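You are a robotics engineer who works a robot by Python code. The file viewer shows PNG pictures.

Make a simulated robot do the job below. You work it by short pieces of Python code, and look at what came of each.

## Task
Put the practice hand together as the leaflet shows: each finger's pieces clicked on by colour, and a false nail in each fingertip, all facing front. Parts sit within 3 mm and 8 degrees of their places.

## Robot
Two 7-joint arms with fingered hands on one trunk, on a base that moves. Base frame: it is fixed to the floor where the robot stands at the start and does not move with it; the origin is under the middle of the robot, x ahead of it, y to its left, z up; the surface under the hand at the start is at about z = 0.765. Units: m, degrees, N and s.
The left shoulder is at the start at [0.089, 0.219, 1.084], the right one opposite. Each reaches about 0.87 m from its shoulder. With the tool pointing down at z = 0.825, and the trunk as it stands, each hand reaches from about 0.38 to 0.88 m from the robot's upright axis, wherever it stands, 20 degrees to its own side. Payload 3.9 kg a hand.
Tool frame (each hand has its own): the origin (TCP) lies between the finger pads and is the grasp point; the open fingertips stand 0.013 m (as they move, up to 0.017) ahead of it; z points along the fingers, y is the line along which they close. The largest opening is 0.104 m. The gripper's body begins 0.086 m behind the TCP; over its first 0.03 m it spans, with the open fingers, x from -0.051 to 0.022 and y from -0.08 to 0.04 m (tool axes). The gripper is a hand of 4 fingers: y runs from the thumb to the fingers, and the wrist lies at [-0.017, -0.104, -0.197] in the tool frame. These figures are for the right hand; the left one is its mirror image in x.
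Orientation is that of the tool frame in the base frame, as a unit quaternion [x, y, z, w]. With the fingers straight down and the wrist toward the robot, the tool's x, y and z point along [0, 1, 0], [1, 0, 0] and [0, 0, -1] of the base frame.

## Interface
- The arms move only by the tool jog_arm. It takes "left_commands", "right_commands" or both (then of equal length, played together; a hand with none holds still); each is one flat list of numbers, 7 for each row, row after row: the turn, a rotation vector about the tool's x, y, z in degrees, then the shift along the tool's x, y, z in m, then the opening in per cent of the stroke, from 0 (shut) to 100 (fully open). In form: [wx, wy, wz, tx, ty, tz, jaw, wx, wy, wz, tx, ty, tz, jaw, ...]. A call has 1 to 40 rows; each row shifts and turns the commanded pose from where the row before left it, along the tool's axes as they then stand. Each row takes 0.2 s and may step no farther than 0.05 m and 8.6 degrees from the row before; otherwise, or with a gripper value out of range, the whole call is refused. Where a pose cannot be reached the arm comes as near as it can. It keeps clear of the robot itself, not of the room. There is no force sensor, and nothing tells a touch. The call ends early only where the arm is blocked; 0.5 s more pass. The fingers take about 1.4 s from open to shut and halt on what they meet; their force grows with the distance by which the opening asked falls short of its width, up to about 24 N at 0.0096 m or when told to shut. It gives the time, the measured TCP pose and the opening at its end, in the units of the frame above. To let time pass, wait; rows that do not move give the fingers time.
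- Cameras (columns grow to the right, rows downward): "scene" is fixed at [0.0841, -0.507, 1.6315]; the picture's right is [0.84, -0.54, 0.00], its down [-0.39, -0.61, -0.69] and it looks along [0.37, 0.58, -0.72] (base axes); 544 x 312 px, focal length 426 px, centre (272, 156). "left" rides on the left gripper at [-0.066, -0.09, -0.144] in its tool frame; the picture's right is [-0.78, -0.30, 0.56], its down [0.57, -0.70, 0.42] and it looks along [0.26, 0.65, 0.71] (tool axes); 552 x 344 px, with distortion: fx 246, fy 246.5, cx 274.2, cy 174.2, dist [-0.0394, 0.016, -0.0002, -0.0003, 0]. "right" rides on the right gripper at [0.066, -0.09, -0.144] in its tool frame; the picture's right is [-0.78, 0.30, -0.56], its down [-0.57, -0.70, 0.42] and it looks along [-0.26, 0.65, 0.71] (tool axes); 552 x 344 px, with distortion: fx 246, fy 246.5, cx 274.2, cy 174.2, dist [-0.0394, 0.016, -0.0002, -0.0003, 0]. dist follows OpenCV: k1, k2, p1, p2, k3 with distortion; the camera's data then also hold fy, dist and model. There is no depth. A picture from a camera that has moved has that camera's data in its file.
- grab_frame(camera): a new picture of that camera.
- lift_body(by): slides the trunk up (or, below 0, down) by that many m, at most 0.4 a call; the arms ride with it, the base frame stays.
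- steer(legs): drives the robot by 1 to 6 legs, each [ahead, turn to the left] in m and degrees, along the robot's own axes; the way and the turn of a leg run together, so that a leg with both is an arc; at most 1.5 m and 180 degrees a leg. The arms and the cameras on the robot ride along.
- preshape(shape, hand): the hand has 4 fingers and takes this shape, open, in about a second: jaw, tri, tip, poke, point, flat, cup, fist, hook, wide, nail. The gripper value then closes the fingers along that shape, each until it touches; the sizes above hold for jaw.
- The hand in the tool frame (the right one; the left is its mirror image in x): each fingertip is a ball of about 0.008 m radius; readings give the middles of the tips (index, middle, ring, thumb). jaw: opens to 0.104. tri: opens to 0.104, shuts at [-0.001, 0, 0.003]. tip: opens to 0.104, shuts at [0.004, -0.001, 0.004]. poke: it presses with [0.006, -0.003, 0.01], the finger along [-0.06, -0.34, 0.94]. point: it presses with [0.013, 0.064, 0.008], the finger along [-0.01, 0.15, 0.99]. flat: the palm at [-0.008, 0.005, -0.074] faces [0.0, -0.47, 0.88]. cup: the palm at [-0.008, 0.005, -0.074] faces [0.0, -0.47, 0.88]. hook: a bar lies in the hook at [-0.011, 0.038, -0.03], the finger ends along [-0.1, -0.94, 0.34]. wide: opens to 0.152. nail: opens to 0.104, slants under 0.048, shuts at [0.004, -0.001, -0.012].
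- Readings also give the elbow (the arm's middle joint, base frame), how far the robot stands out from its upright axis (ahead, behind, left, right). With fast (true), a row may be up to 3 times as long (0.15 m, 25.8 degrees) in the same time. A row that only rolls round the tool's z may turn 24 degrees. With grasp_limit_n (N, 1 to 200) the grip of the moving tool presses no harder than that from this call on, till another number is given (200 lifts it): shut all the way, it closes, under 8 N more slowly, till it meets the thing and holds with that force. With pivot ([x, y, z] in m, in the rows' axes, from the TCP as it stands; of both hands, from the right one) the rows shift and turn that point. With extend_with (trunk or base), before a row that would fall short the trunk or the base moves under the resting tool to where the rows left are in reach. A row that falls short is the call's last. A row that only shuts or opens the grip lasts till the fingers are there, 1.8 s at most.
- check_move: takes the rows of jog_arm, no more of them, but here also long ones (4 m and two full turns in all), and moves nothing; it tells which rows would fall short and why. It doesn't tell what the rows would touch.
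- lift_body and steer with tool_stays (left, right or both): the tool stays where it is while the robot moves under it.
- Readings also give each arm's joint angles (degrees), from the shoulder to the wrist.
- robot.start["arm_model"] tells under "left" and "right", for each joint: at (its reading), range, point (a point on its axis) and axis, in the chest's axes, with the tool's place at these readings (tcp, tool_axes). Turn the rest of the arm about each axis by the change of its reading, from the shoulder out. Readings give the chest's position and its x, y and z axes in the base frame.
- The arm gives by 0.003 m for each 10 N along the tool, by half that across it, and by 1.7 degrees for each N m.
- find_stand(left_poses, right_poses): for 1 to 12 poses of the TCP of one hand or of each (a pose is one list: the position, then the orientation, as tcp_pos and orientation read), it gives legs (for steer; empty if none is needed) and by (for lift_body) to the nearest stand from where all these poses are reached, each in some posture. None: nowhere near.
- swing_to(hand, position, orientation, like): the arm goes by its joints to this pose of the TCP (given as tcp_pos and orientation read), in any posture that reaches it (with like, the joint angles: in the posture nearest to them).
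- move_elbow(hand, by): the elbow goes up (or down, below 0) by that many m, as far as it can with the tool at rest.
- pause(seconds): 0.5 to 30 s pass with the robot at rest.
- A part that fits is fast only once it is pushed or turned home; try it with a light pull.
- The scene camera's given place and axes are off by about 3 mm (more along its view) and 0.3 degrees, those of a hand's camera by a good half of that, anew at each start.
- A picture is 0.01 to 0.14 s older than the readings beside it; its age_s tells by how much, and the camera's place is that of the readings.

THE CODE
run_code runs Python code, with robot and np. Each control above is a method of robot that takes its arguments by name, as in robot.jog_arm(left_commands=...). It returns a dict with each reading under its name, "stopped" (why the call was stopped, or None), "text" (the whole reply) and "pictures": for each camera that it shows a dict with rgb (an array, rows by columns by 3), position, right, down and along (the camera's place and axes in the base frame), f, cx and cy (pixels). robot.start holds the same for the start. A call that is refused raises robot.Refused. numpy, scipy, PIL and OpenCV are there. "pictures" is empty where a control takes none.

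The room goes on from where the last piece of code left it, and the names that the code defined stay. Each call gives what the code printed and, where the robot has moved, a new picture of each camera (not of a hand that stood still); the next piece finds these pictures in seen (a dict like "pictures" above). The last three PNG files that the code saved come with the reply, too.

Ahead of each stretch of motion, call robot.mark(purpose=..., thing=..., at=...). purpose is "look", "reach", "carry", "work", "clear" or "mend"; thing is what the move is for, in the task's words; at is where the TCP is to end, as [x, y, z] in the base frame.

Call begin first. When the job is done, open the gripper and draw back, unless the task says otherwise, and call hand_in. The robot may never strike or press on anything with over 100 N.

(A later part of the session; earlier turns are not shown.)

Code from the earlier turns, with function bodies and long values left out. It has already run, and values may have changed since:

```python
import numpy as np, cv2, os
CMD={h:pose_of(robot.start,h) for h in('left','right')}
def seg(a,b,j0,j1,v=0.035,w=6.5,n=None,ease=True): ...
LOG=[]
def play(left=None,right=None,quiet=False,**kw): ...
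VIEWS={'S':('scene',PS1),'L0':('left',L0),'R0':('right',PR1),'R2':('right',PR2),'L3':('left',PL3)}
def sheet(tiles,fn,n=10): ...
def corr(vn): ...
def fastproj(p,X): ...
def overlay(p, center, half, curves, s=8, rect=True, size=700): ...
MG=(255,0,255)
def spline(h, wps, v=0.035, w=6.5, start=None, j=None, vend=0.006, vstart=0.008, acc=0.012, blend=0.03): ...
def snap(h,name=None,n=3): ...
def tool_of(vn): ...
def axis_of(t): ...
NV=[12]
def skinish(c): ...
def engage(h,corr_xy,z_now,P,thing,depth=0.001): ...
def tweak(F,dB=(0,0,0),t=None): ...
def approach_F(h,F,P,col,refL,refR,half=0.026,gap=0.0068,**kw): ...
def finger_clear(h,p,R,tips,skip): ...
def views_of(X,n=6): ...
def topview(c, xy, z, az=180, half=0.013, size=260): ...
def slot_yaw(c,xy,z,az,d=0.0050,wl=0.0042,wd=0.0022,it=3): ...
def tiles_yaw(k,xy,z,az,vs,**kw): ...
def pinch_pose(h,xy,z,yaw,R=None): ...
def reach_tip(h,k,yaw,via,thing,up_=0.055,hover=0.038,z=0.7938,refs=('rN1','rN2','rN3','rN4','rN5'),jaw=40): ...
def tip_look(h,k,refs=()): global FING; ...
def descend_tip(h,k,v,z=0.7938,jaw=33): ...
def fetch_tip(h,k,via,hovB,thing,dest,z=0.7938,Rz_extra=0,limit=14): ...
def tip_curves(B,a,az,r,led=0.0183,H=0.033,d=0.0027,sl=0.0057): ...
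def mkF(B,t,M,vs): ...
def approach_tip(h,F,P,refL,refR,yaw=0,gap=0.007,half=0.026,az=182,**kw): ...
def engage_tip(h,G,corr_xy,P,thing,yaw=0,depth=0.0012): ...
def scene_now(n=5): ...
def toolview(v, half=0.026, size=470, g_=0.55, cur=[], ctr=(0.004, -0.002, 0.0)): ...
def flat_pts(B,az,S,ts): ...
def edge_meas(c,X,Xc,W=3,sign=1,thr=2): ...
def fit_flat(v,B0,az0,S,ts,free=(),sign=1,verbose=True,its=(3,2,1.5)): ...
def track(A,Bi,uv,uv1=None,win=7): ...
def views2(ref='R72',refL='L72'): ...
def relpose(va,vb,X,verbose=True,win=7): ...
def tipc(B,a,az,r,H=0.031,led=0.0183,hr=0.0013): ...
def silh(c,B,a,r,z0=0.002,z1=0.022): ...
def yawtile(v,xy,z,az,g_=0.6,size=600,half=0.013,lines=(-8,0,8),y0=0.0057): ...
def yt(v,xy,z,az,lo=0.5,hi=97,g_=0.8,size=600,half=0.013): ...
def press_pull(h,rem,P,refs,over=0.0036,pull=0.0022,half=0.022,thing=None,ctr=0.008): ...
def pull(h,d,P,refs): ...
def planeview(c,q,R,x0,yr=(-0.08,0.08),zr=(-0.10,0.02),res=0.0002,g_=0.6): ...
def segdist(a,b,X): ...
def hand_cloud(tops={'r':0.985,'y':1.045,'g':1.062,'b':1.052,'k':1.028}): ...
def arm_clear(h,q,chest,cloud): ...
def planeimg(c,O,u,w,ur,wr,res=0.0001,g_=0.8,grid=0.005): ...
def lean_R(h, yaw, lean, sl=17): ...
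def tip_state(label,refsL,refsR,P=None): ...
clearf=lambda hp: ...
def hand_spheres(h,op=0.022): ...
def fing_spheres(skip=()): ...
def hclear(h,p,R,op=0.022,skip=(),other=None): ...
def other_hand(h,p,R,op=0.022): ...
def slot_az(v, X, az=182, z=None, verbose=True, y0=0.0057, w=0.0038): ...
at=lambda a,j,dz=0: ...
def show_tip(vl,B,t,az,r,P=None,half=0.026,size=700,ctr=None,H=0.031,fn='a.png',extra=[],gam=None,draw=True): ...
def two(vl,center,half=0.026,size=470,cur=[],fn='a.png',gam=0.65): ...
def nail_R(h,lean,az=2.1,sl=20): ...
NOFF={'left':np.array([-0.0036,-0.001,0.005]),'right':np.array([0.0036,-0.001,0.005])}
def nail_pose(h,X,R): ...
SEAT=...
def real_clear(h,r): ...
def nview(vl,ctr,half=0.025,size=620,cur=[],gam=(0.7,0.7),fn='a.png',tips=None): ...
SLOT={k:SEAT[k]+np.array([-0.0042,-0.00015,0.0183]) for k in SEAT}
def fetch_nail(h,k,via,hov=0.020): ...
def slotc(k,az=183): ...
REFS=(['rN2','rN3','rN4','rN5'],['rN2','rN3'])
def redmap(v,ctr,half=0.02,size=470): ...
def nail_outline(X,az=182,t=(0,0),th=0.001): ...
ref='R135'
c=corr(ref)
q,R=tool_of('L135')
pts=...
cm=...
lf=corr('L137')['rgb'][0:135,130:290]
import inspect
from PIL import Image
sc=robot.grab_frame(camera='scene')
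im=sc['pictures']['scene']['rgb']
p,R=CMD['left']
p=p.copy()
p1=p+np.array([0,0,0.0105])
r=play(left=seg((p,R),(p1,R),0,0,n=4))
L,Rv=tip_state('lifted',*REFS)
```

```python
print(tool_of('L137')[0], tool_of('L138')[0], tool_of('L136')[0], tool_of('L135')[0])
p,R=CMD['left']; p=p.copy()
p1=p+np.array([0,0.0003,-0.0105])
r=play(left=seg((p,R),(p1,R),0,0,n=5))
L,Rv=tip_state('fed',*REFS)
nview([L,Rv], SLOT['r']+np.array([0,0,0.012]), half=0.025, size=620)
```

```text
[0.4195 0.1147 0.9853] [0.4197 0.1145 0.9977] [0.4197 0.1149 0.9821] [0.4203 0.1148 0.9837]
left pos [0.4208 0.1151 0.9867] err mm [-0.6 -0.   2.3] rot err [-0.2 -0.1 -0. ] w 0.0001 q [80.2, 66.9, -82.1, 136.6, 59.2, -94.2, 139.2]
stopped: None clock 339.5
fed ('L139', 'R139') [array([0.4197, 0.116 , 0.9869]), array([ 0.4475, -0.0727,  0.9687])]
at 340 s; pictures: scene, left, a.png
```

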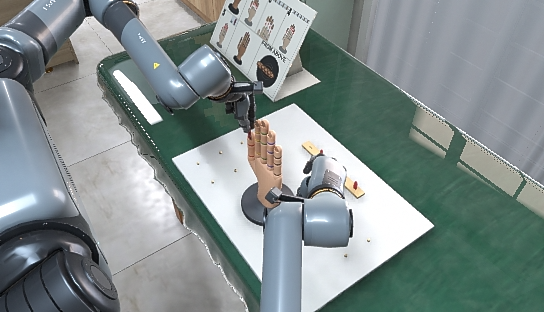

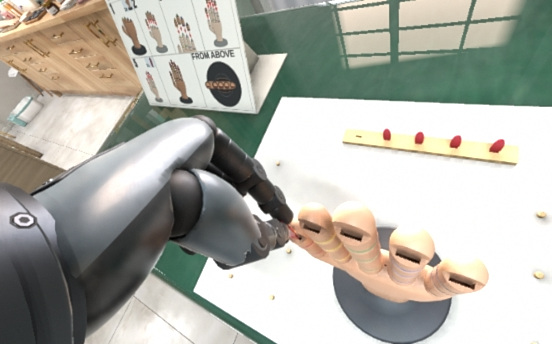

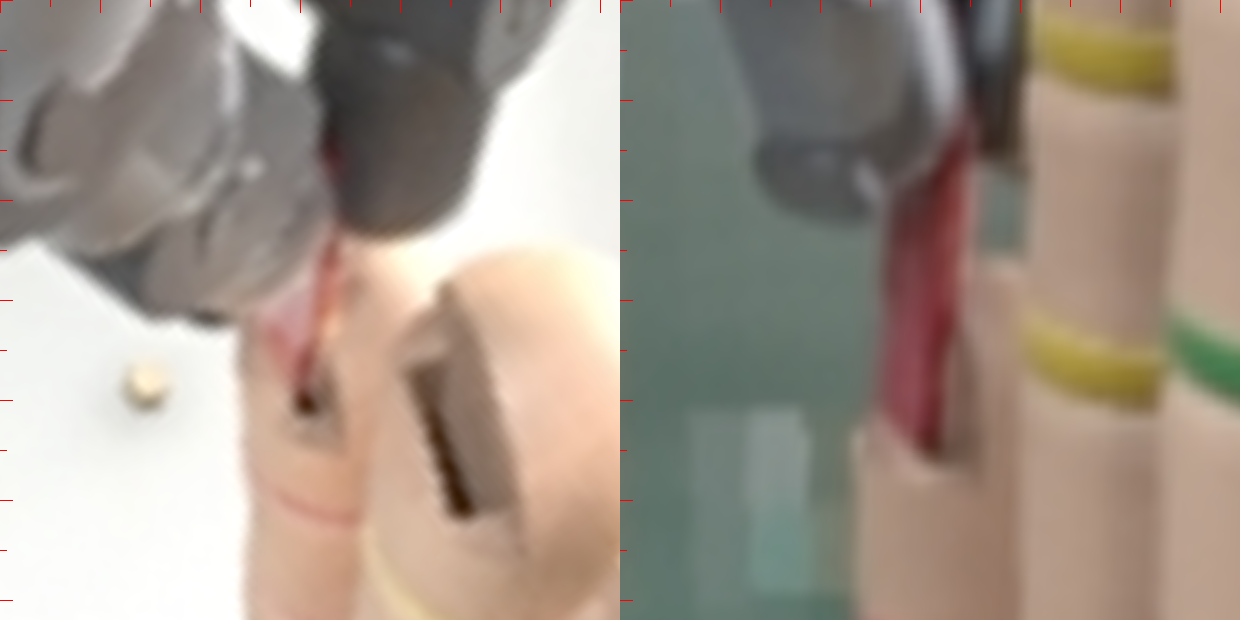

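```python
print(type(LOG[-1]))
for r_ in LOG[-16:]:
    print(r_['clock'], r_['left_tcp_pos'], r_['left_width'], r_['chest position'], r_['stopped'], r_['left_fingertips'][0], r_['left_fingertips'][3])
ctr=SLOT['r']+np.array([0,0,0.006])
two(['R134','R135','R136','R137','R139','R138'],ctr,half=0.014,size=400,fn='a.png',gam=0.7)
two(['L134','L135','L136','L137','L139','L138'],ctr,half=0.014,size=400,fn='b.png',gam=1.5)
```

```text
<class 'dict'>
318.6 [0.6288, 0.1432, 0.8514] 0.0205 [-0.0757, 0.0002, 1.1862] None [-0.0077, 0.0178, 0.0055] [0.0001, -0.0201, 0.0031]
320.3 [0.6299, 0.142, 0.8154] 0.0128 [-0.0758, 0.0001, 1.1862] None [-0.0076, 0.0127, 0.004] [-0.0003, -0.0139, 0.0027]
321.6 [0.6309, 0.1444, 0.815] 0.0002 [-0.0757, 0.0001, 1.1862] None [-0.007, 0.0032, 0.004] [0.0007, -0.0102, 0.0033]
325.7 [0.4203, 0.1139, 1.0107] 0.0002 [-0.076, -0.0012, 1.1873] None [-0.0076, 0.0011, 0.0037] [0.0019, -0.0086, 0.0032]
327.9 [0.4194, 0.1135, 1.0039] 0.0002 [-0.0761, 0.0001, 1.1866] None [-0.0076, 0.0011, 0.0037] [0.0019, -0.0086, 0.0032]
328.9 [0.4194, 0.1144, 0.9916] 0.0002 [-0.0761, 0.0001, 1.1866] None [-0.0076, 0.0011, 0.0037] [0.0019, -0.0086, 0.0032]
329.8 [0.4215, 0.1151, 0.987] 0.0002 [-0.0762, 0.0001, 1.1866] None [-0.0076, 0.0011, 0.0037] [0.0019, -0.0086, 0.0032]
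330.8 [0.4209, 0.1157, 0.982] 0.0002 [-0.0766, -0.0001, 1.1867] None [-0.0076, 0.0011, 0.0037] [0.0019, -0.0086, 0.0032]
331.4 [0.4205, 0.1156, 0.9818] 0.0002 [-0.0758, -0.0004, 1.1867] None [-0.0076, 0.0011, 0.0037] [0.0019, -0.0086, 0.0032]
332.0 [0.4203, 0.117, 0.9828] 0.0002 [-0.0758, -0.0005, 1.1855] None [-0.0061, 0.0014, 0.0038] [0.0019, -0.0086, 0.0032]
333.5 [0.4204, 0.1168, 0.9831] 0.0151 [-0.0759, -0.0006, 1.1856] None [-0.0078, 0.0144, 0.0033] [0.0002, -0.0161, 0.0037]
334.6 [0.4206, 0.1142, 0.9836] 0.0006 [-0.0759, -0.0006, 1.1856] None [-0.0067, 0.0041, 0.0042] [0.0011, -0.008, 0.0016]
335.7 [0.42, 0.1141, 0.9821] 0.0 [-0.0762, -0.0007, 1.1856] None [-0.007, 0.0034, 0.0027] [0.0006, -0.0076, 0.0022]
336.9 [0.4201, 0.1153, 0.9857] 0.0001 [-0.076, -0.0004, 1.1895] None [-0.007, 0.0034, 0.0027] [0.0006, -0.0076, 0.0022]
338.2 [0.4216, 0.1133, 0.998] 0.0001 [-0.0758, -0.0003, 1.1895] None [-0.007, 0.0034, 0.0027] [0.0006, -0.0076, 0.0022]
339.5 [0.4208, 0.1151, 0.9867] 0.0001 [-0.076, -0.0002, 1.1895] None [-0.007, 0.0034, 0.0027] [0.0018, -0.0065, 0.0018]
at 340 s; pictures: a.png, b.png
```

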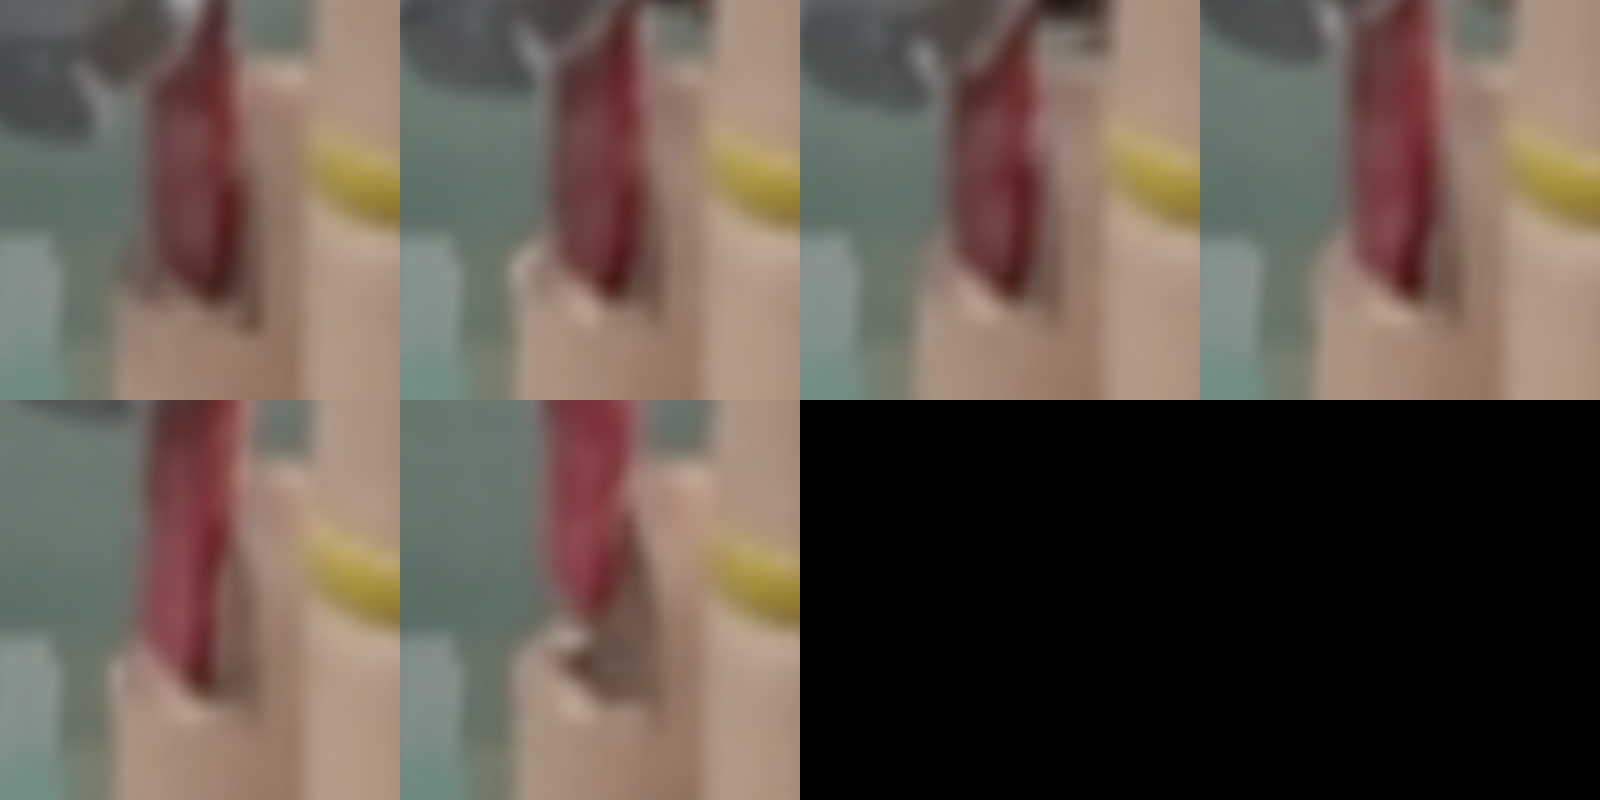

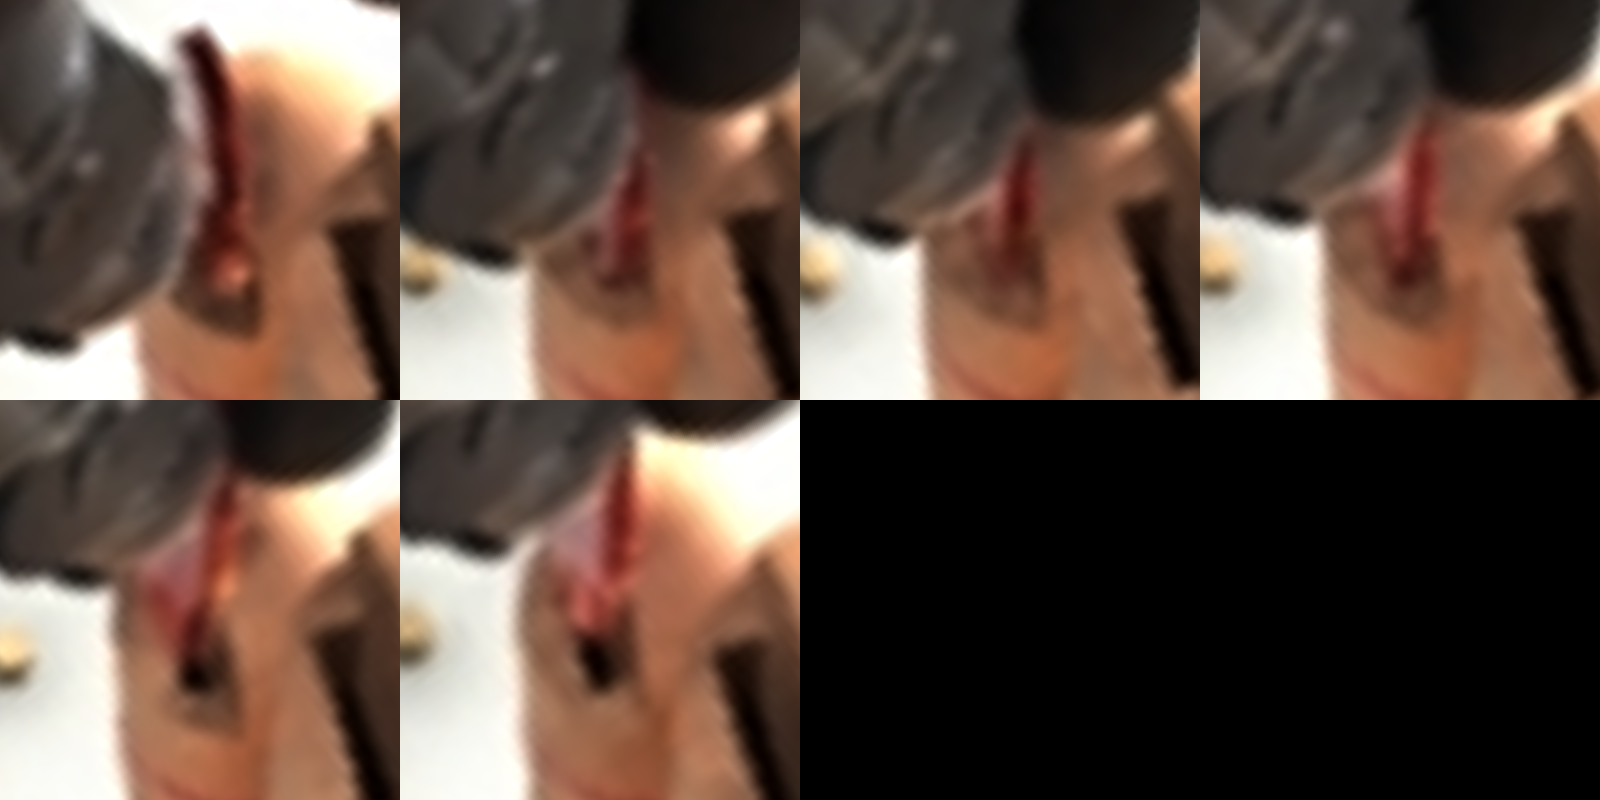

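```python
ctr=SLOT['r']+np.array([0,0,0.014])
two(['R137','R138','R139'],ctr,half=0.022,size=560,fn='a.png',gam=0.6)
two(['L137','L138','L139'],ctr,half=0.018,size=560,fn='b.png',gam=0.9)
```

```text
at 340 s; pictures: a.png, b.png
```

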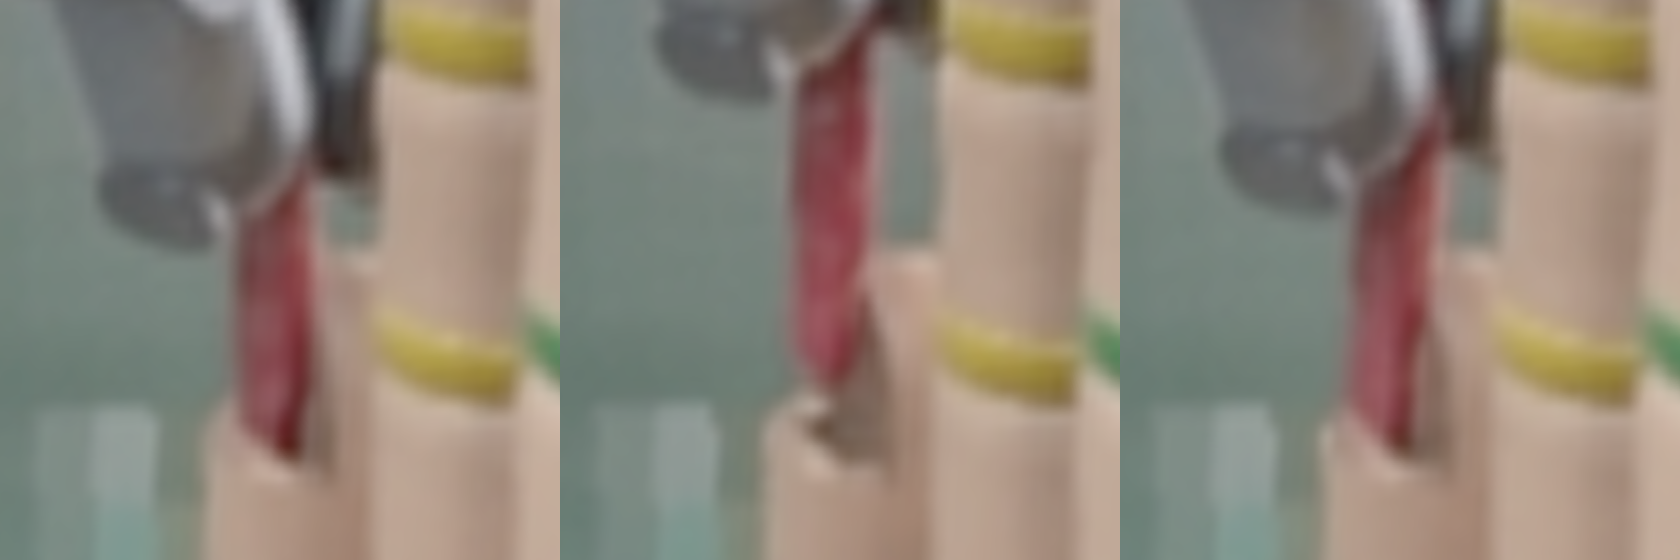

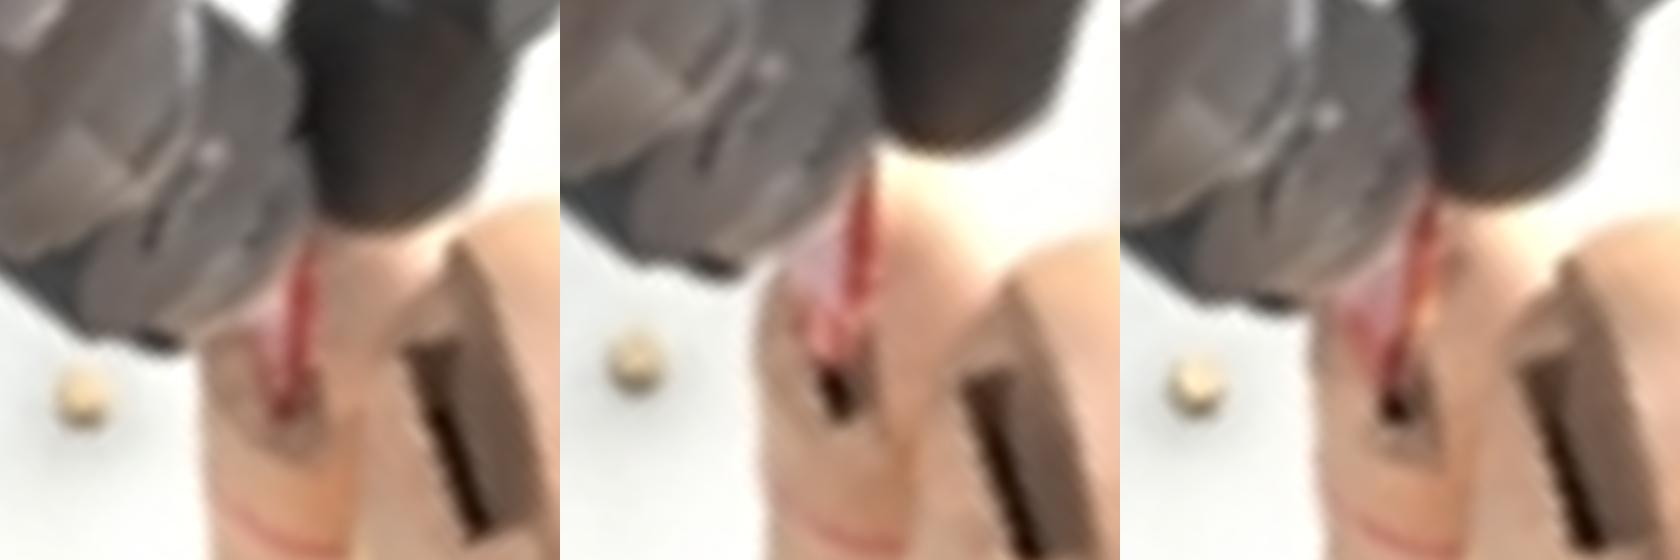

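```python
import cv2
def rawcrop(v,box=(262,196,322,256),s=8,g=0.6):
    im=VIEWS[v]['rgb'] if isinstance(VIEWS[v],dict) else VIEWS[v][1]['rgb']
    im=np.asarray(im).astype(float)
    c=im[box[1]:box[3],box[0]:box[2]]
    c=cv2.resize(c,None,fx=s,fy=s,interpolation=cv2.INTER_CUBIC)
    c=(np.clip(c/255,0,1)**g*255).astype(np.uint8).copy()
    cv2.putText(c,v,(5,20),cv2.FONT_HERSHEY_SIMPLEX,0.7,(0,0,255),2)
    return c
print(type(VIEWS['L139']), len(VIEWS['L139']))
sheet([rawcrop(v) for v in ['L128','L130','L135','L137','L138','L139']],'a.png',n=3)
S=scene_now()
im=overlay(S,SLOT['r']+np.array([0,0,0.018]),0.03,[],size=600)
Image.fromarray(im).save('b.png') if isinstance(im,np.ndarray) else im.save('b.png')
```

```text
<class 'tuple'> 2
at 340 s; pictures: a.png, b.png
```

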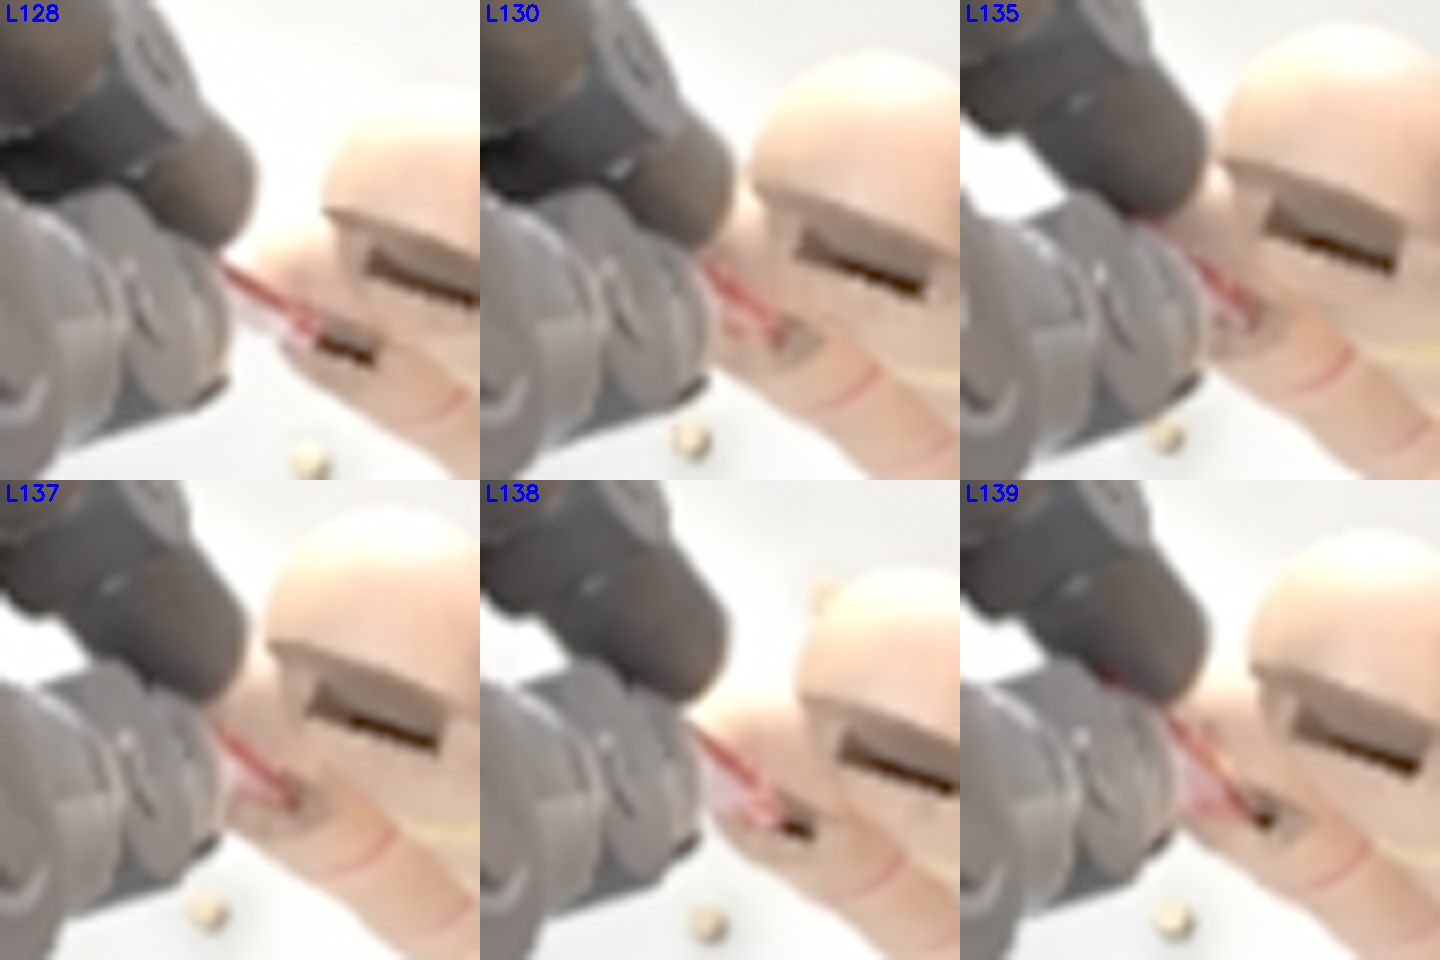

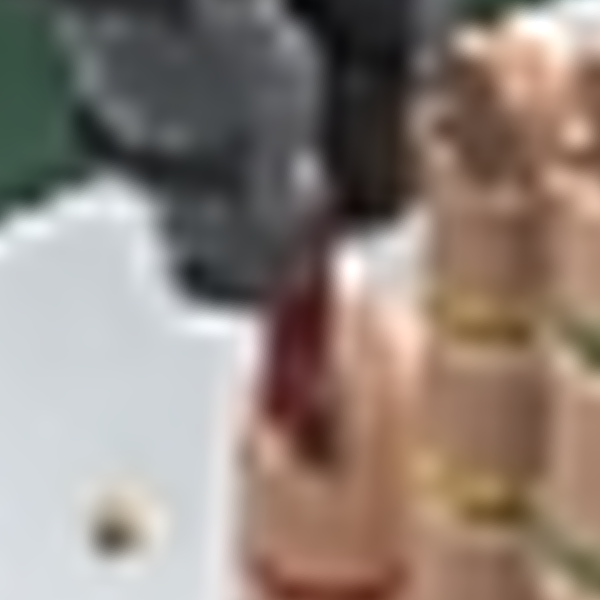

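```python
o=nail_outline(np.zeros(3),az=180,t=(0,0))
print(type(o),len(o)); 
for c in o: print(np.round(np.array(c[0])*1000,1) if isinstance(c,tuple) else np.round(c*1000,1))
print(axis_of((10,0)),axis_of((0,10)))
X138=SLOT['r']+np.array([0,0.0,0.004])
nview(['L138','R138'], SLOT['r']+np.array([0,0,0.014]), half=0.022, size=620, cur=nail_outline(X138,az=182,t=(0,0)),gam=(0.9,0.6))
X139=SLOT['r']+np.array([-0.0005,0.002,-0.0005])
nview(['L139','R139'], SLOT['r']+np.array([0,0,0.014]), half=0.022, size=620, cur=nail_outline(X139,az=182,t=(0,-8)),gam=(0.9,0.6),fn='b.png')
```

```text
<class 'list'> 2
[[-1.  -4.4  0. ]
 [-1.  -4.4  9.5]
 [-1.  -4.8 10.1]
 [-1.  -5.8 15. ]
 [-1.  -6.  21. ]
 [-1.  -5.4 27. ]
 [-1.  -4.  32. ]
 [-1.  -2.  36. ]
 [-1.   0.  37.5]
 [-1.   0.  37.5]
 [-1.   2.  36. ]
 [-1.   4.  32. ]
 [-1.   5.4 27. ]
 [-1.   6.  21. ]
 [-1.   5.8 15. ]
 [-1.   4.8 10.1]
 [-1.   4.4  9.5]
 [-1.   4.4  0. ]
 [-1.  -4.4  0. ]]
[[ 1.  -4.4  0. ]
 [ 1.  -4.4  9.5]
 [ 1.  -4.8 10.1]
 [ 1.  -5.8 15. ]
 [ 1.  -6.  21. ]
 [ 1.  -5.4 27. ]
 [ 1.  -4.  32. ]
 [ 1.  -2.  36. ]
 [ 1.  -0.  37.5]
 [ 1.  -0.  37.5]
 [ 1.   2.  36. ]
 [ 1.   4.  32. ]
 [ 1.   5.4 27. ]
 [ 1.   6.  21. ]
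 [ 1.   5.8 15. ]
 [ 1.   4.8 10.1]
 [ 1.   4.4  9.5]
 [ 1.   4.4  0. ]
 [ 1.  -4.4  0. ]]
[0.1736 0.     0.9848] [0.     0.1736 0.9848]
at 340 s; pictures: a.png, b.png
```

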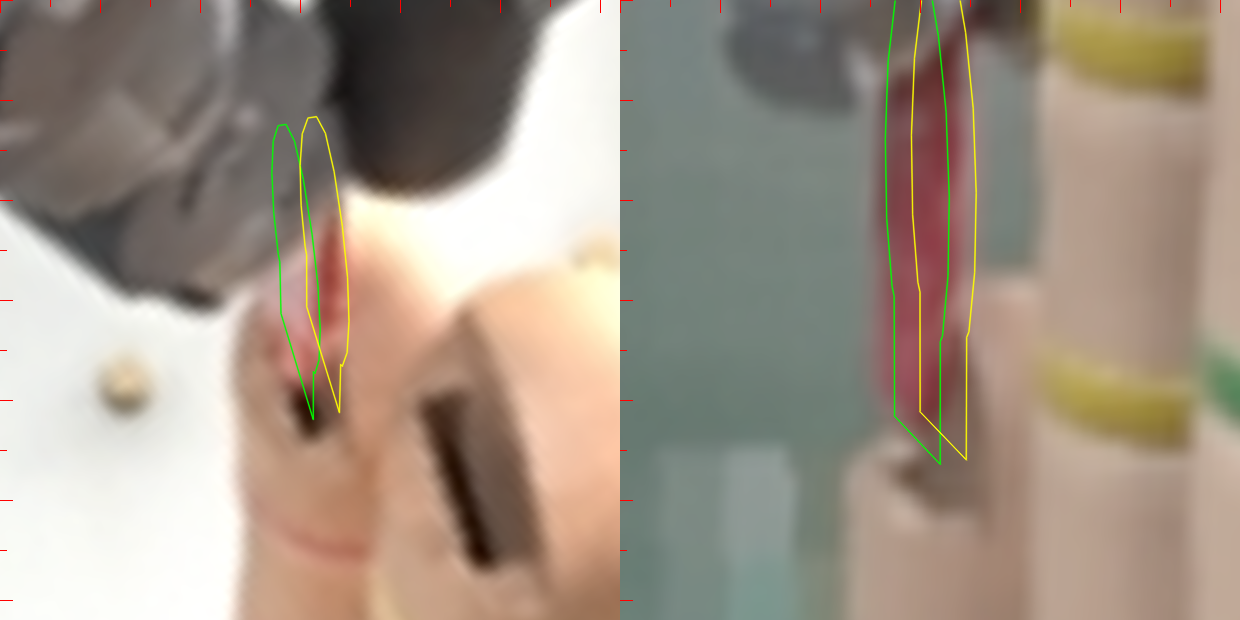

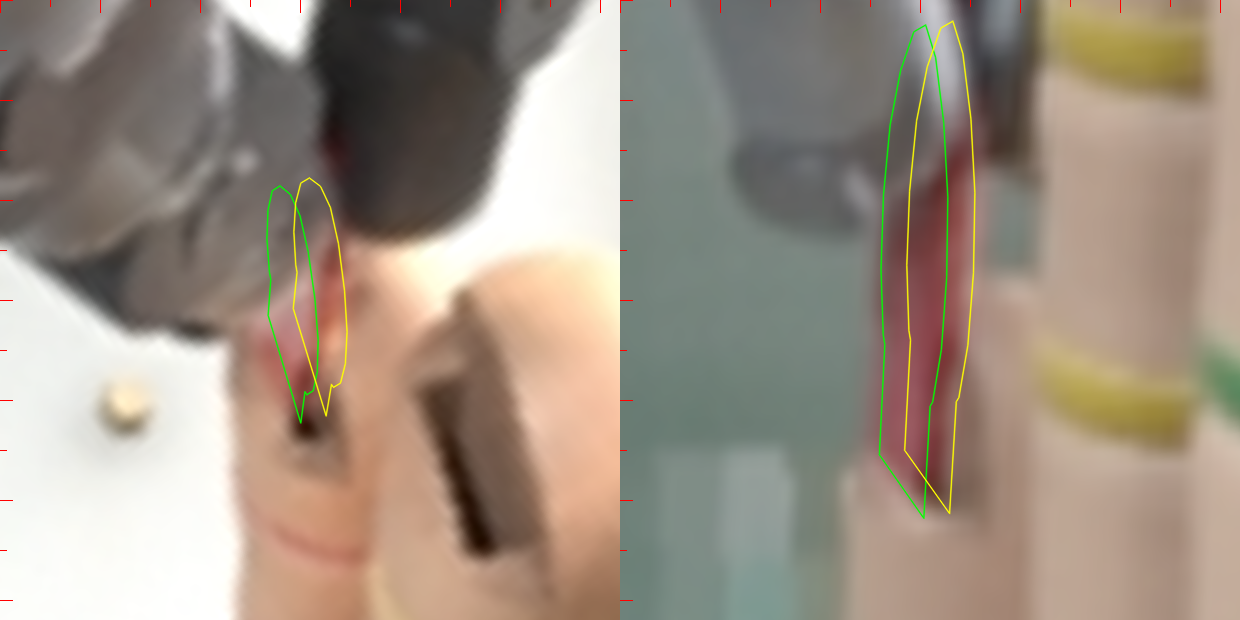

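```python
p,R=CMD['left']; p=p.copy()
p1=p+np.array([0,0,0.003]); p2=p+np.array([0.0005,-0.0025,0.004])
robot.mark(purpose='mend',thing='false nail in the thumb',at=p2.tolist())
r=play(left=seg((p,R),(p1,R),0,0,n=1)+seg((p1,R),(p2,R),0,0,n=2))
print(r['left_fingertips'])
L,Rv=tip_state('up',*REFS)
X=SLOT['r']+np.array([0,0.0,0.003])
nview([L,Rv], SLOT['r']+np.array([0,0,0.016]), half=0.022, size=700, cur=nail_outline(X,az=182,t=(0,-8)),gam=(0.9,0.6))
nview([L,Rv], SLOT['r']+np.array([0,0,0.016]), half=0.022, size=700,gam=(0.9,0.6),fn='b.png')
```

```text
left pos [0.4204 0.1114 0.9895] err mm [-1.5 -1.2  1.1] rot err [-0.2 -0.  -0. ] w 0.0 q [80.5, 66.3, -81.7, 136.3, 59.8, -94.7, 139.3]
stopped: None clock 340.6
[[-0.007, 0.0034, 0.0027], [0.0106, -0.0031, -0.0562], [0.0299, -0.0055, -0.0651], [0.0013, -0.0067, 0.0018]]
up ('L140', 'R140') [array([0.4207, 0.112 , 0.9891]), array([ 0.4476, -0.0727,  0.9688])]
at 341 s; pictures: scene, left, a.png, b.png
```

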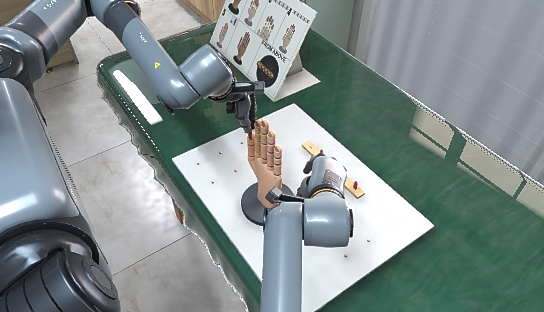

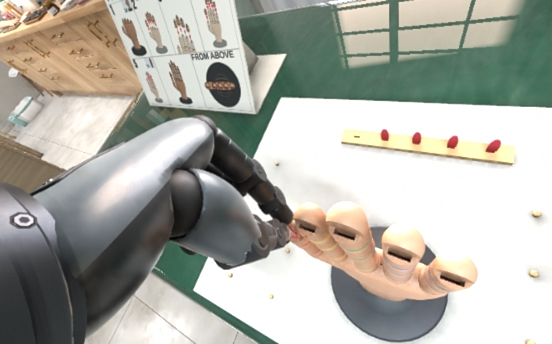

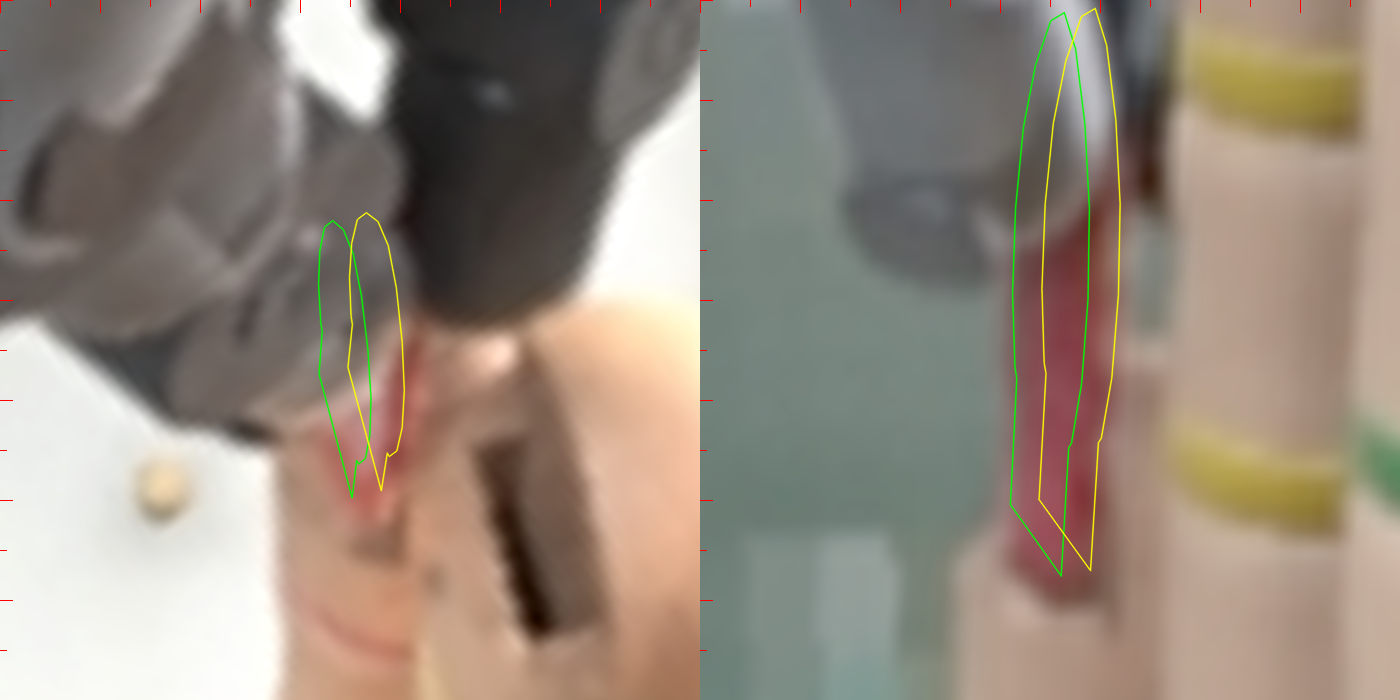

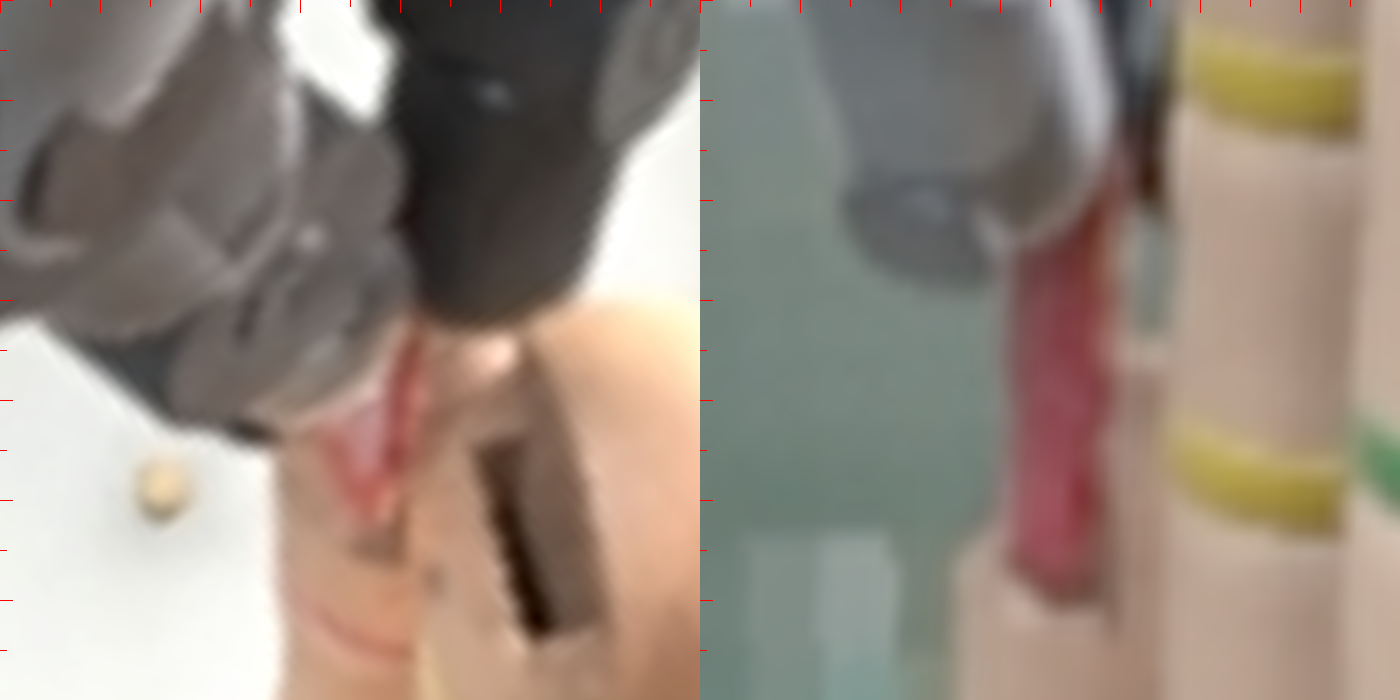

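```python
X=SLOT['r']+np.array([0,0.0,-0.0093])
nview(['L134','R134'], SLOT['r']+np.array([0,0,0.016]), half=0.022, size=700, cur=nail_outline(X,az=182,t=(0,0)),gam=(0.9,0.6))
X=SLOT['r']+np.array([0.0002,0.0,0.0005])
nview(['L140','R140'], SLOT['r']+np.array([0,0,0.016]), half=0.022, size=700, cur=nail_outline(X,az=182,t=(3,0)),gam=(0.9,0.6),fn='b.png')
S=scene_now()
im=overlay(S,SLOT['r']+np.array([0,0,0.018]),0.03,nail_outline(X,az=182,t=(3,0)),size=600)
im2=overlay(S,SLOT['r']+np.array([0,0,0.018]),0.03,[],size=600)
Image.fromarray(np.hstack([im,im2])).save('c.png')
```

```text
at 341 s; pictures: a.png, b.png, c.png
```

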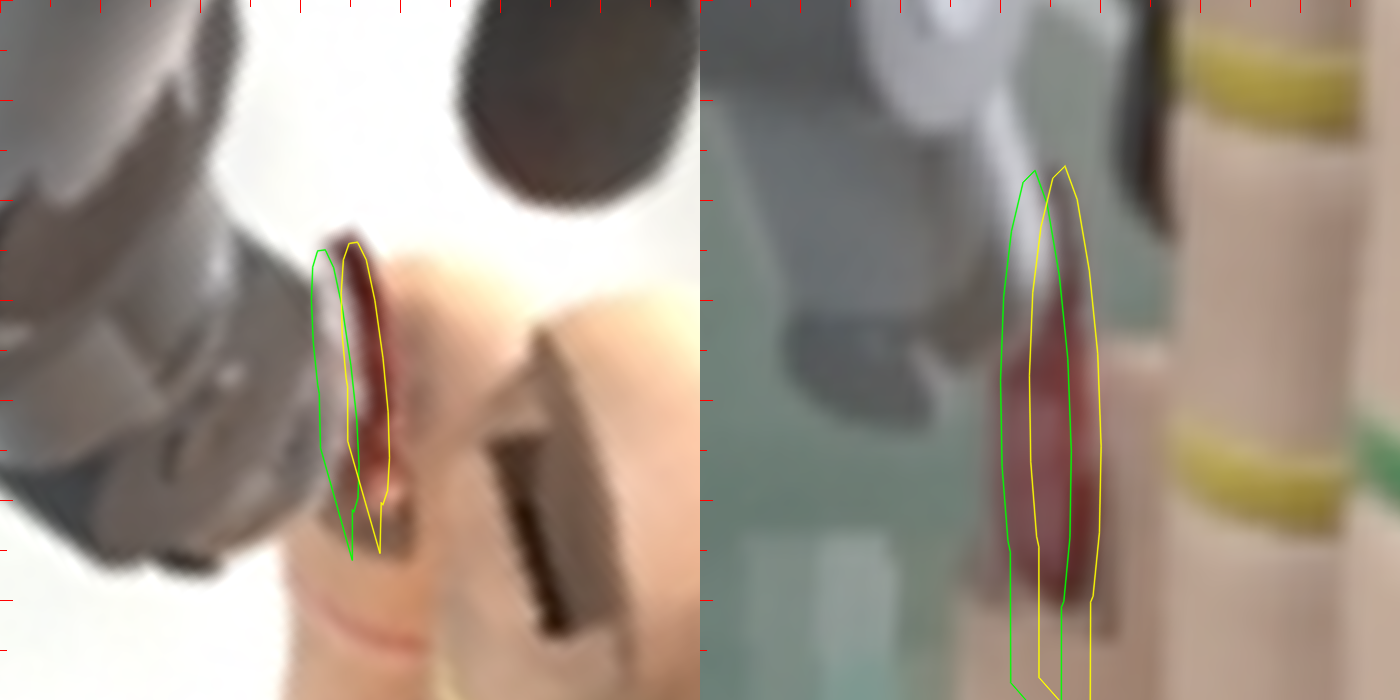

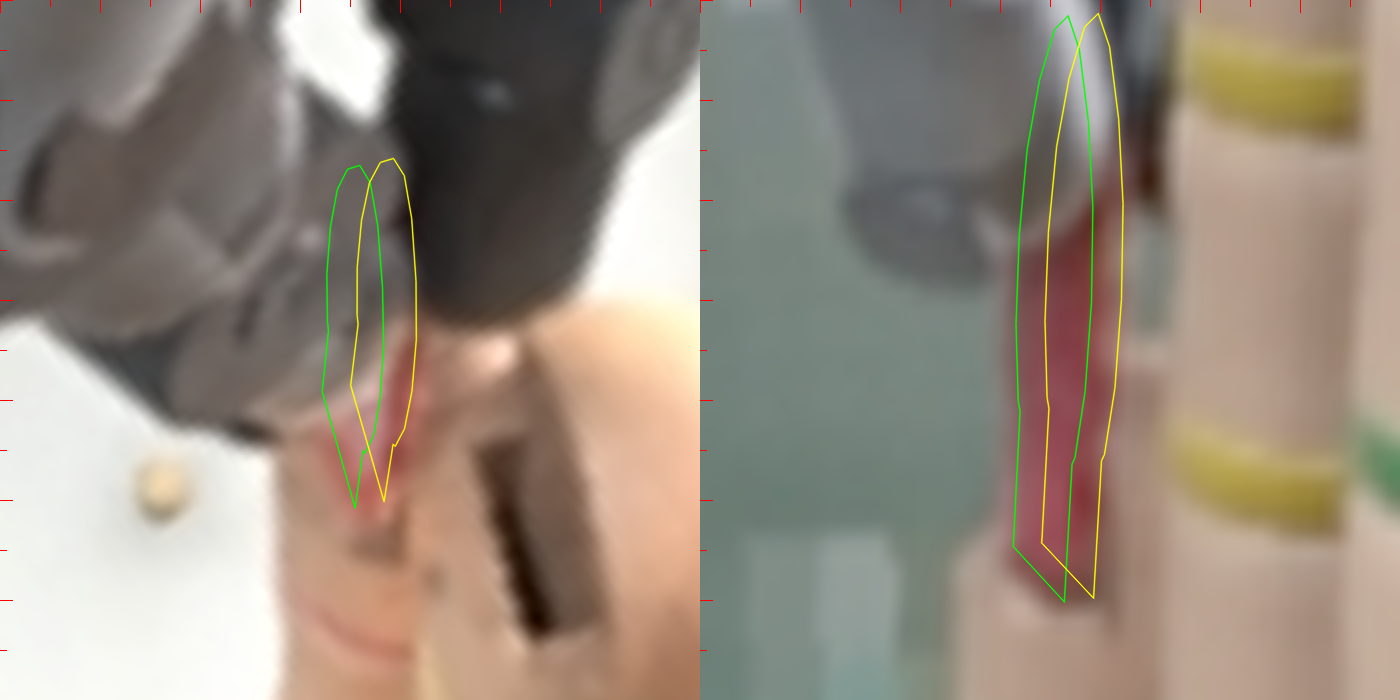

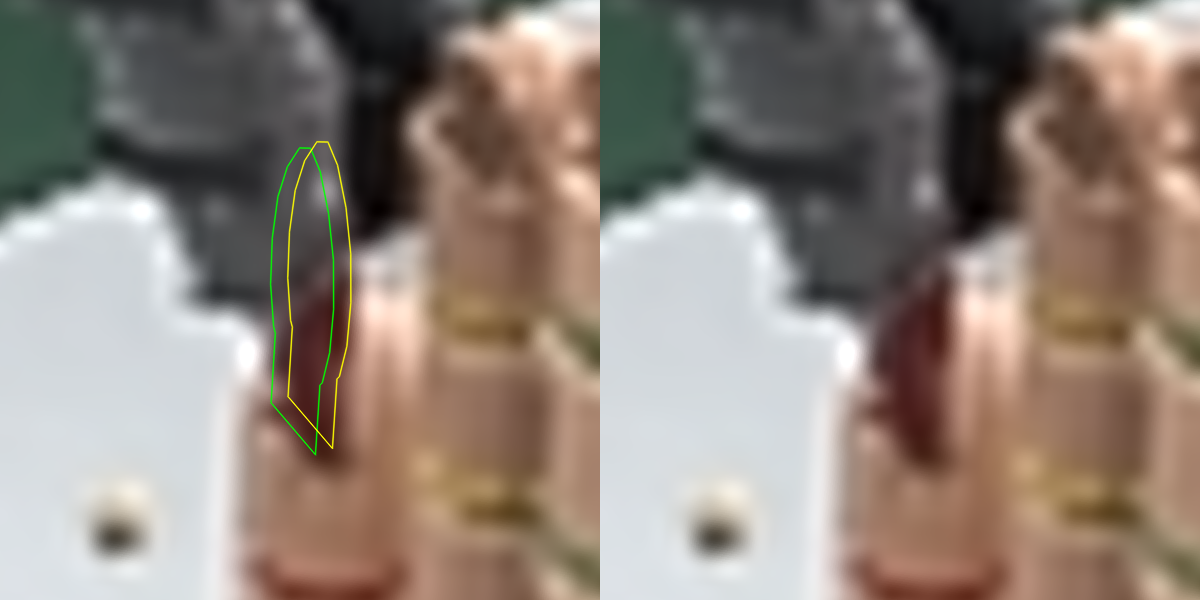

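```python
p,R=CMD['left']; p=p.copy()
p1=p+np.array([0,0,-0.003])
robot.mark(purpose='carry',thing='false nail in the thumb',at=p1.tolist())
r=play(left=seg((p,R),(p1,R),0,0,n=2))
print(r['left_fingertips'])
L,Rv=tip_state('down',*REFS)
nview([L,Rv], SLOT['r']+np.array([0,0,0.016]), half=0.022, size=700,gam=(0.9,0.6),fn='b.png')
sheet([rawcrop(v) for v in ['L137','L140',L]],'a.png',n=3)
```

```text
left pos [0.4223 0.1134 0.9886] err mm [0.4 0.8 3.2] rot err [-0.2 -0.  -0. ] w 0.0 q [80.3, 66.2, -81.9, 136.3, 59.5, -94.6, 139.4]
stopped: None clock 341.1
[[-0.007, 0.0034, 0.0027], [0.0106, -0.0031, -0.0562], [0.0299, -0.0055, -0.0651], [0.0013, -0.0067, 0.0018]]
down ('L141', 'R141') [array([0.4203, 0.1121, 0.988 ]), array([ 0.4475, -0.0728,  0.9689])]
at 341 s; pictures: scene, b.png, a.png
```

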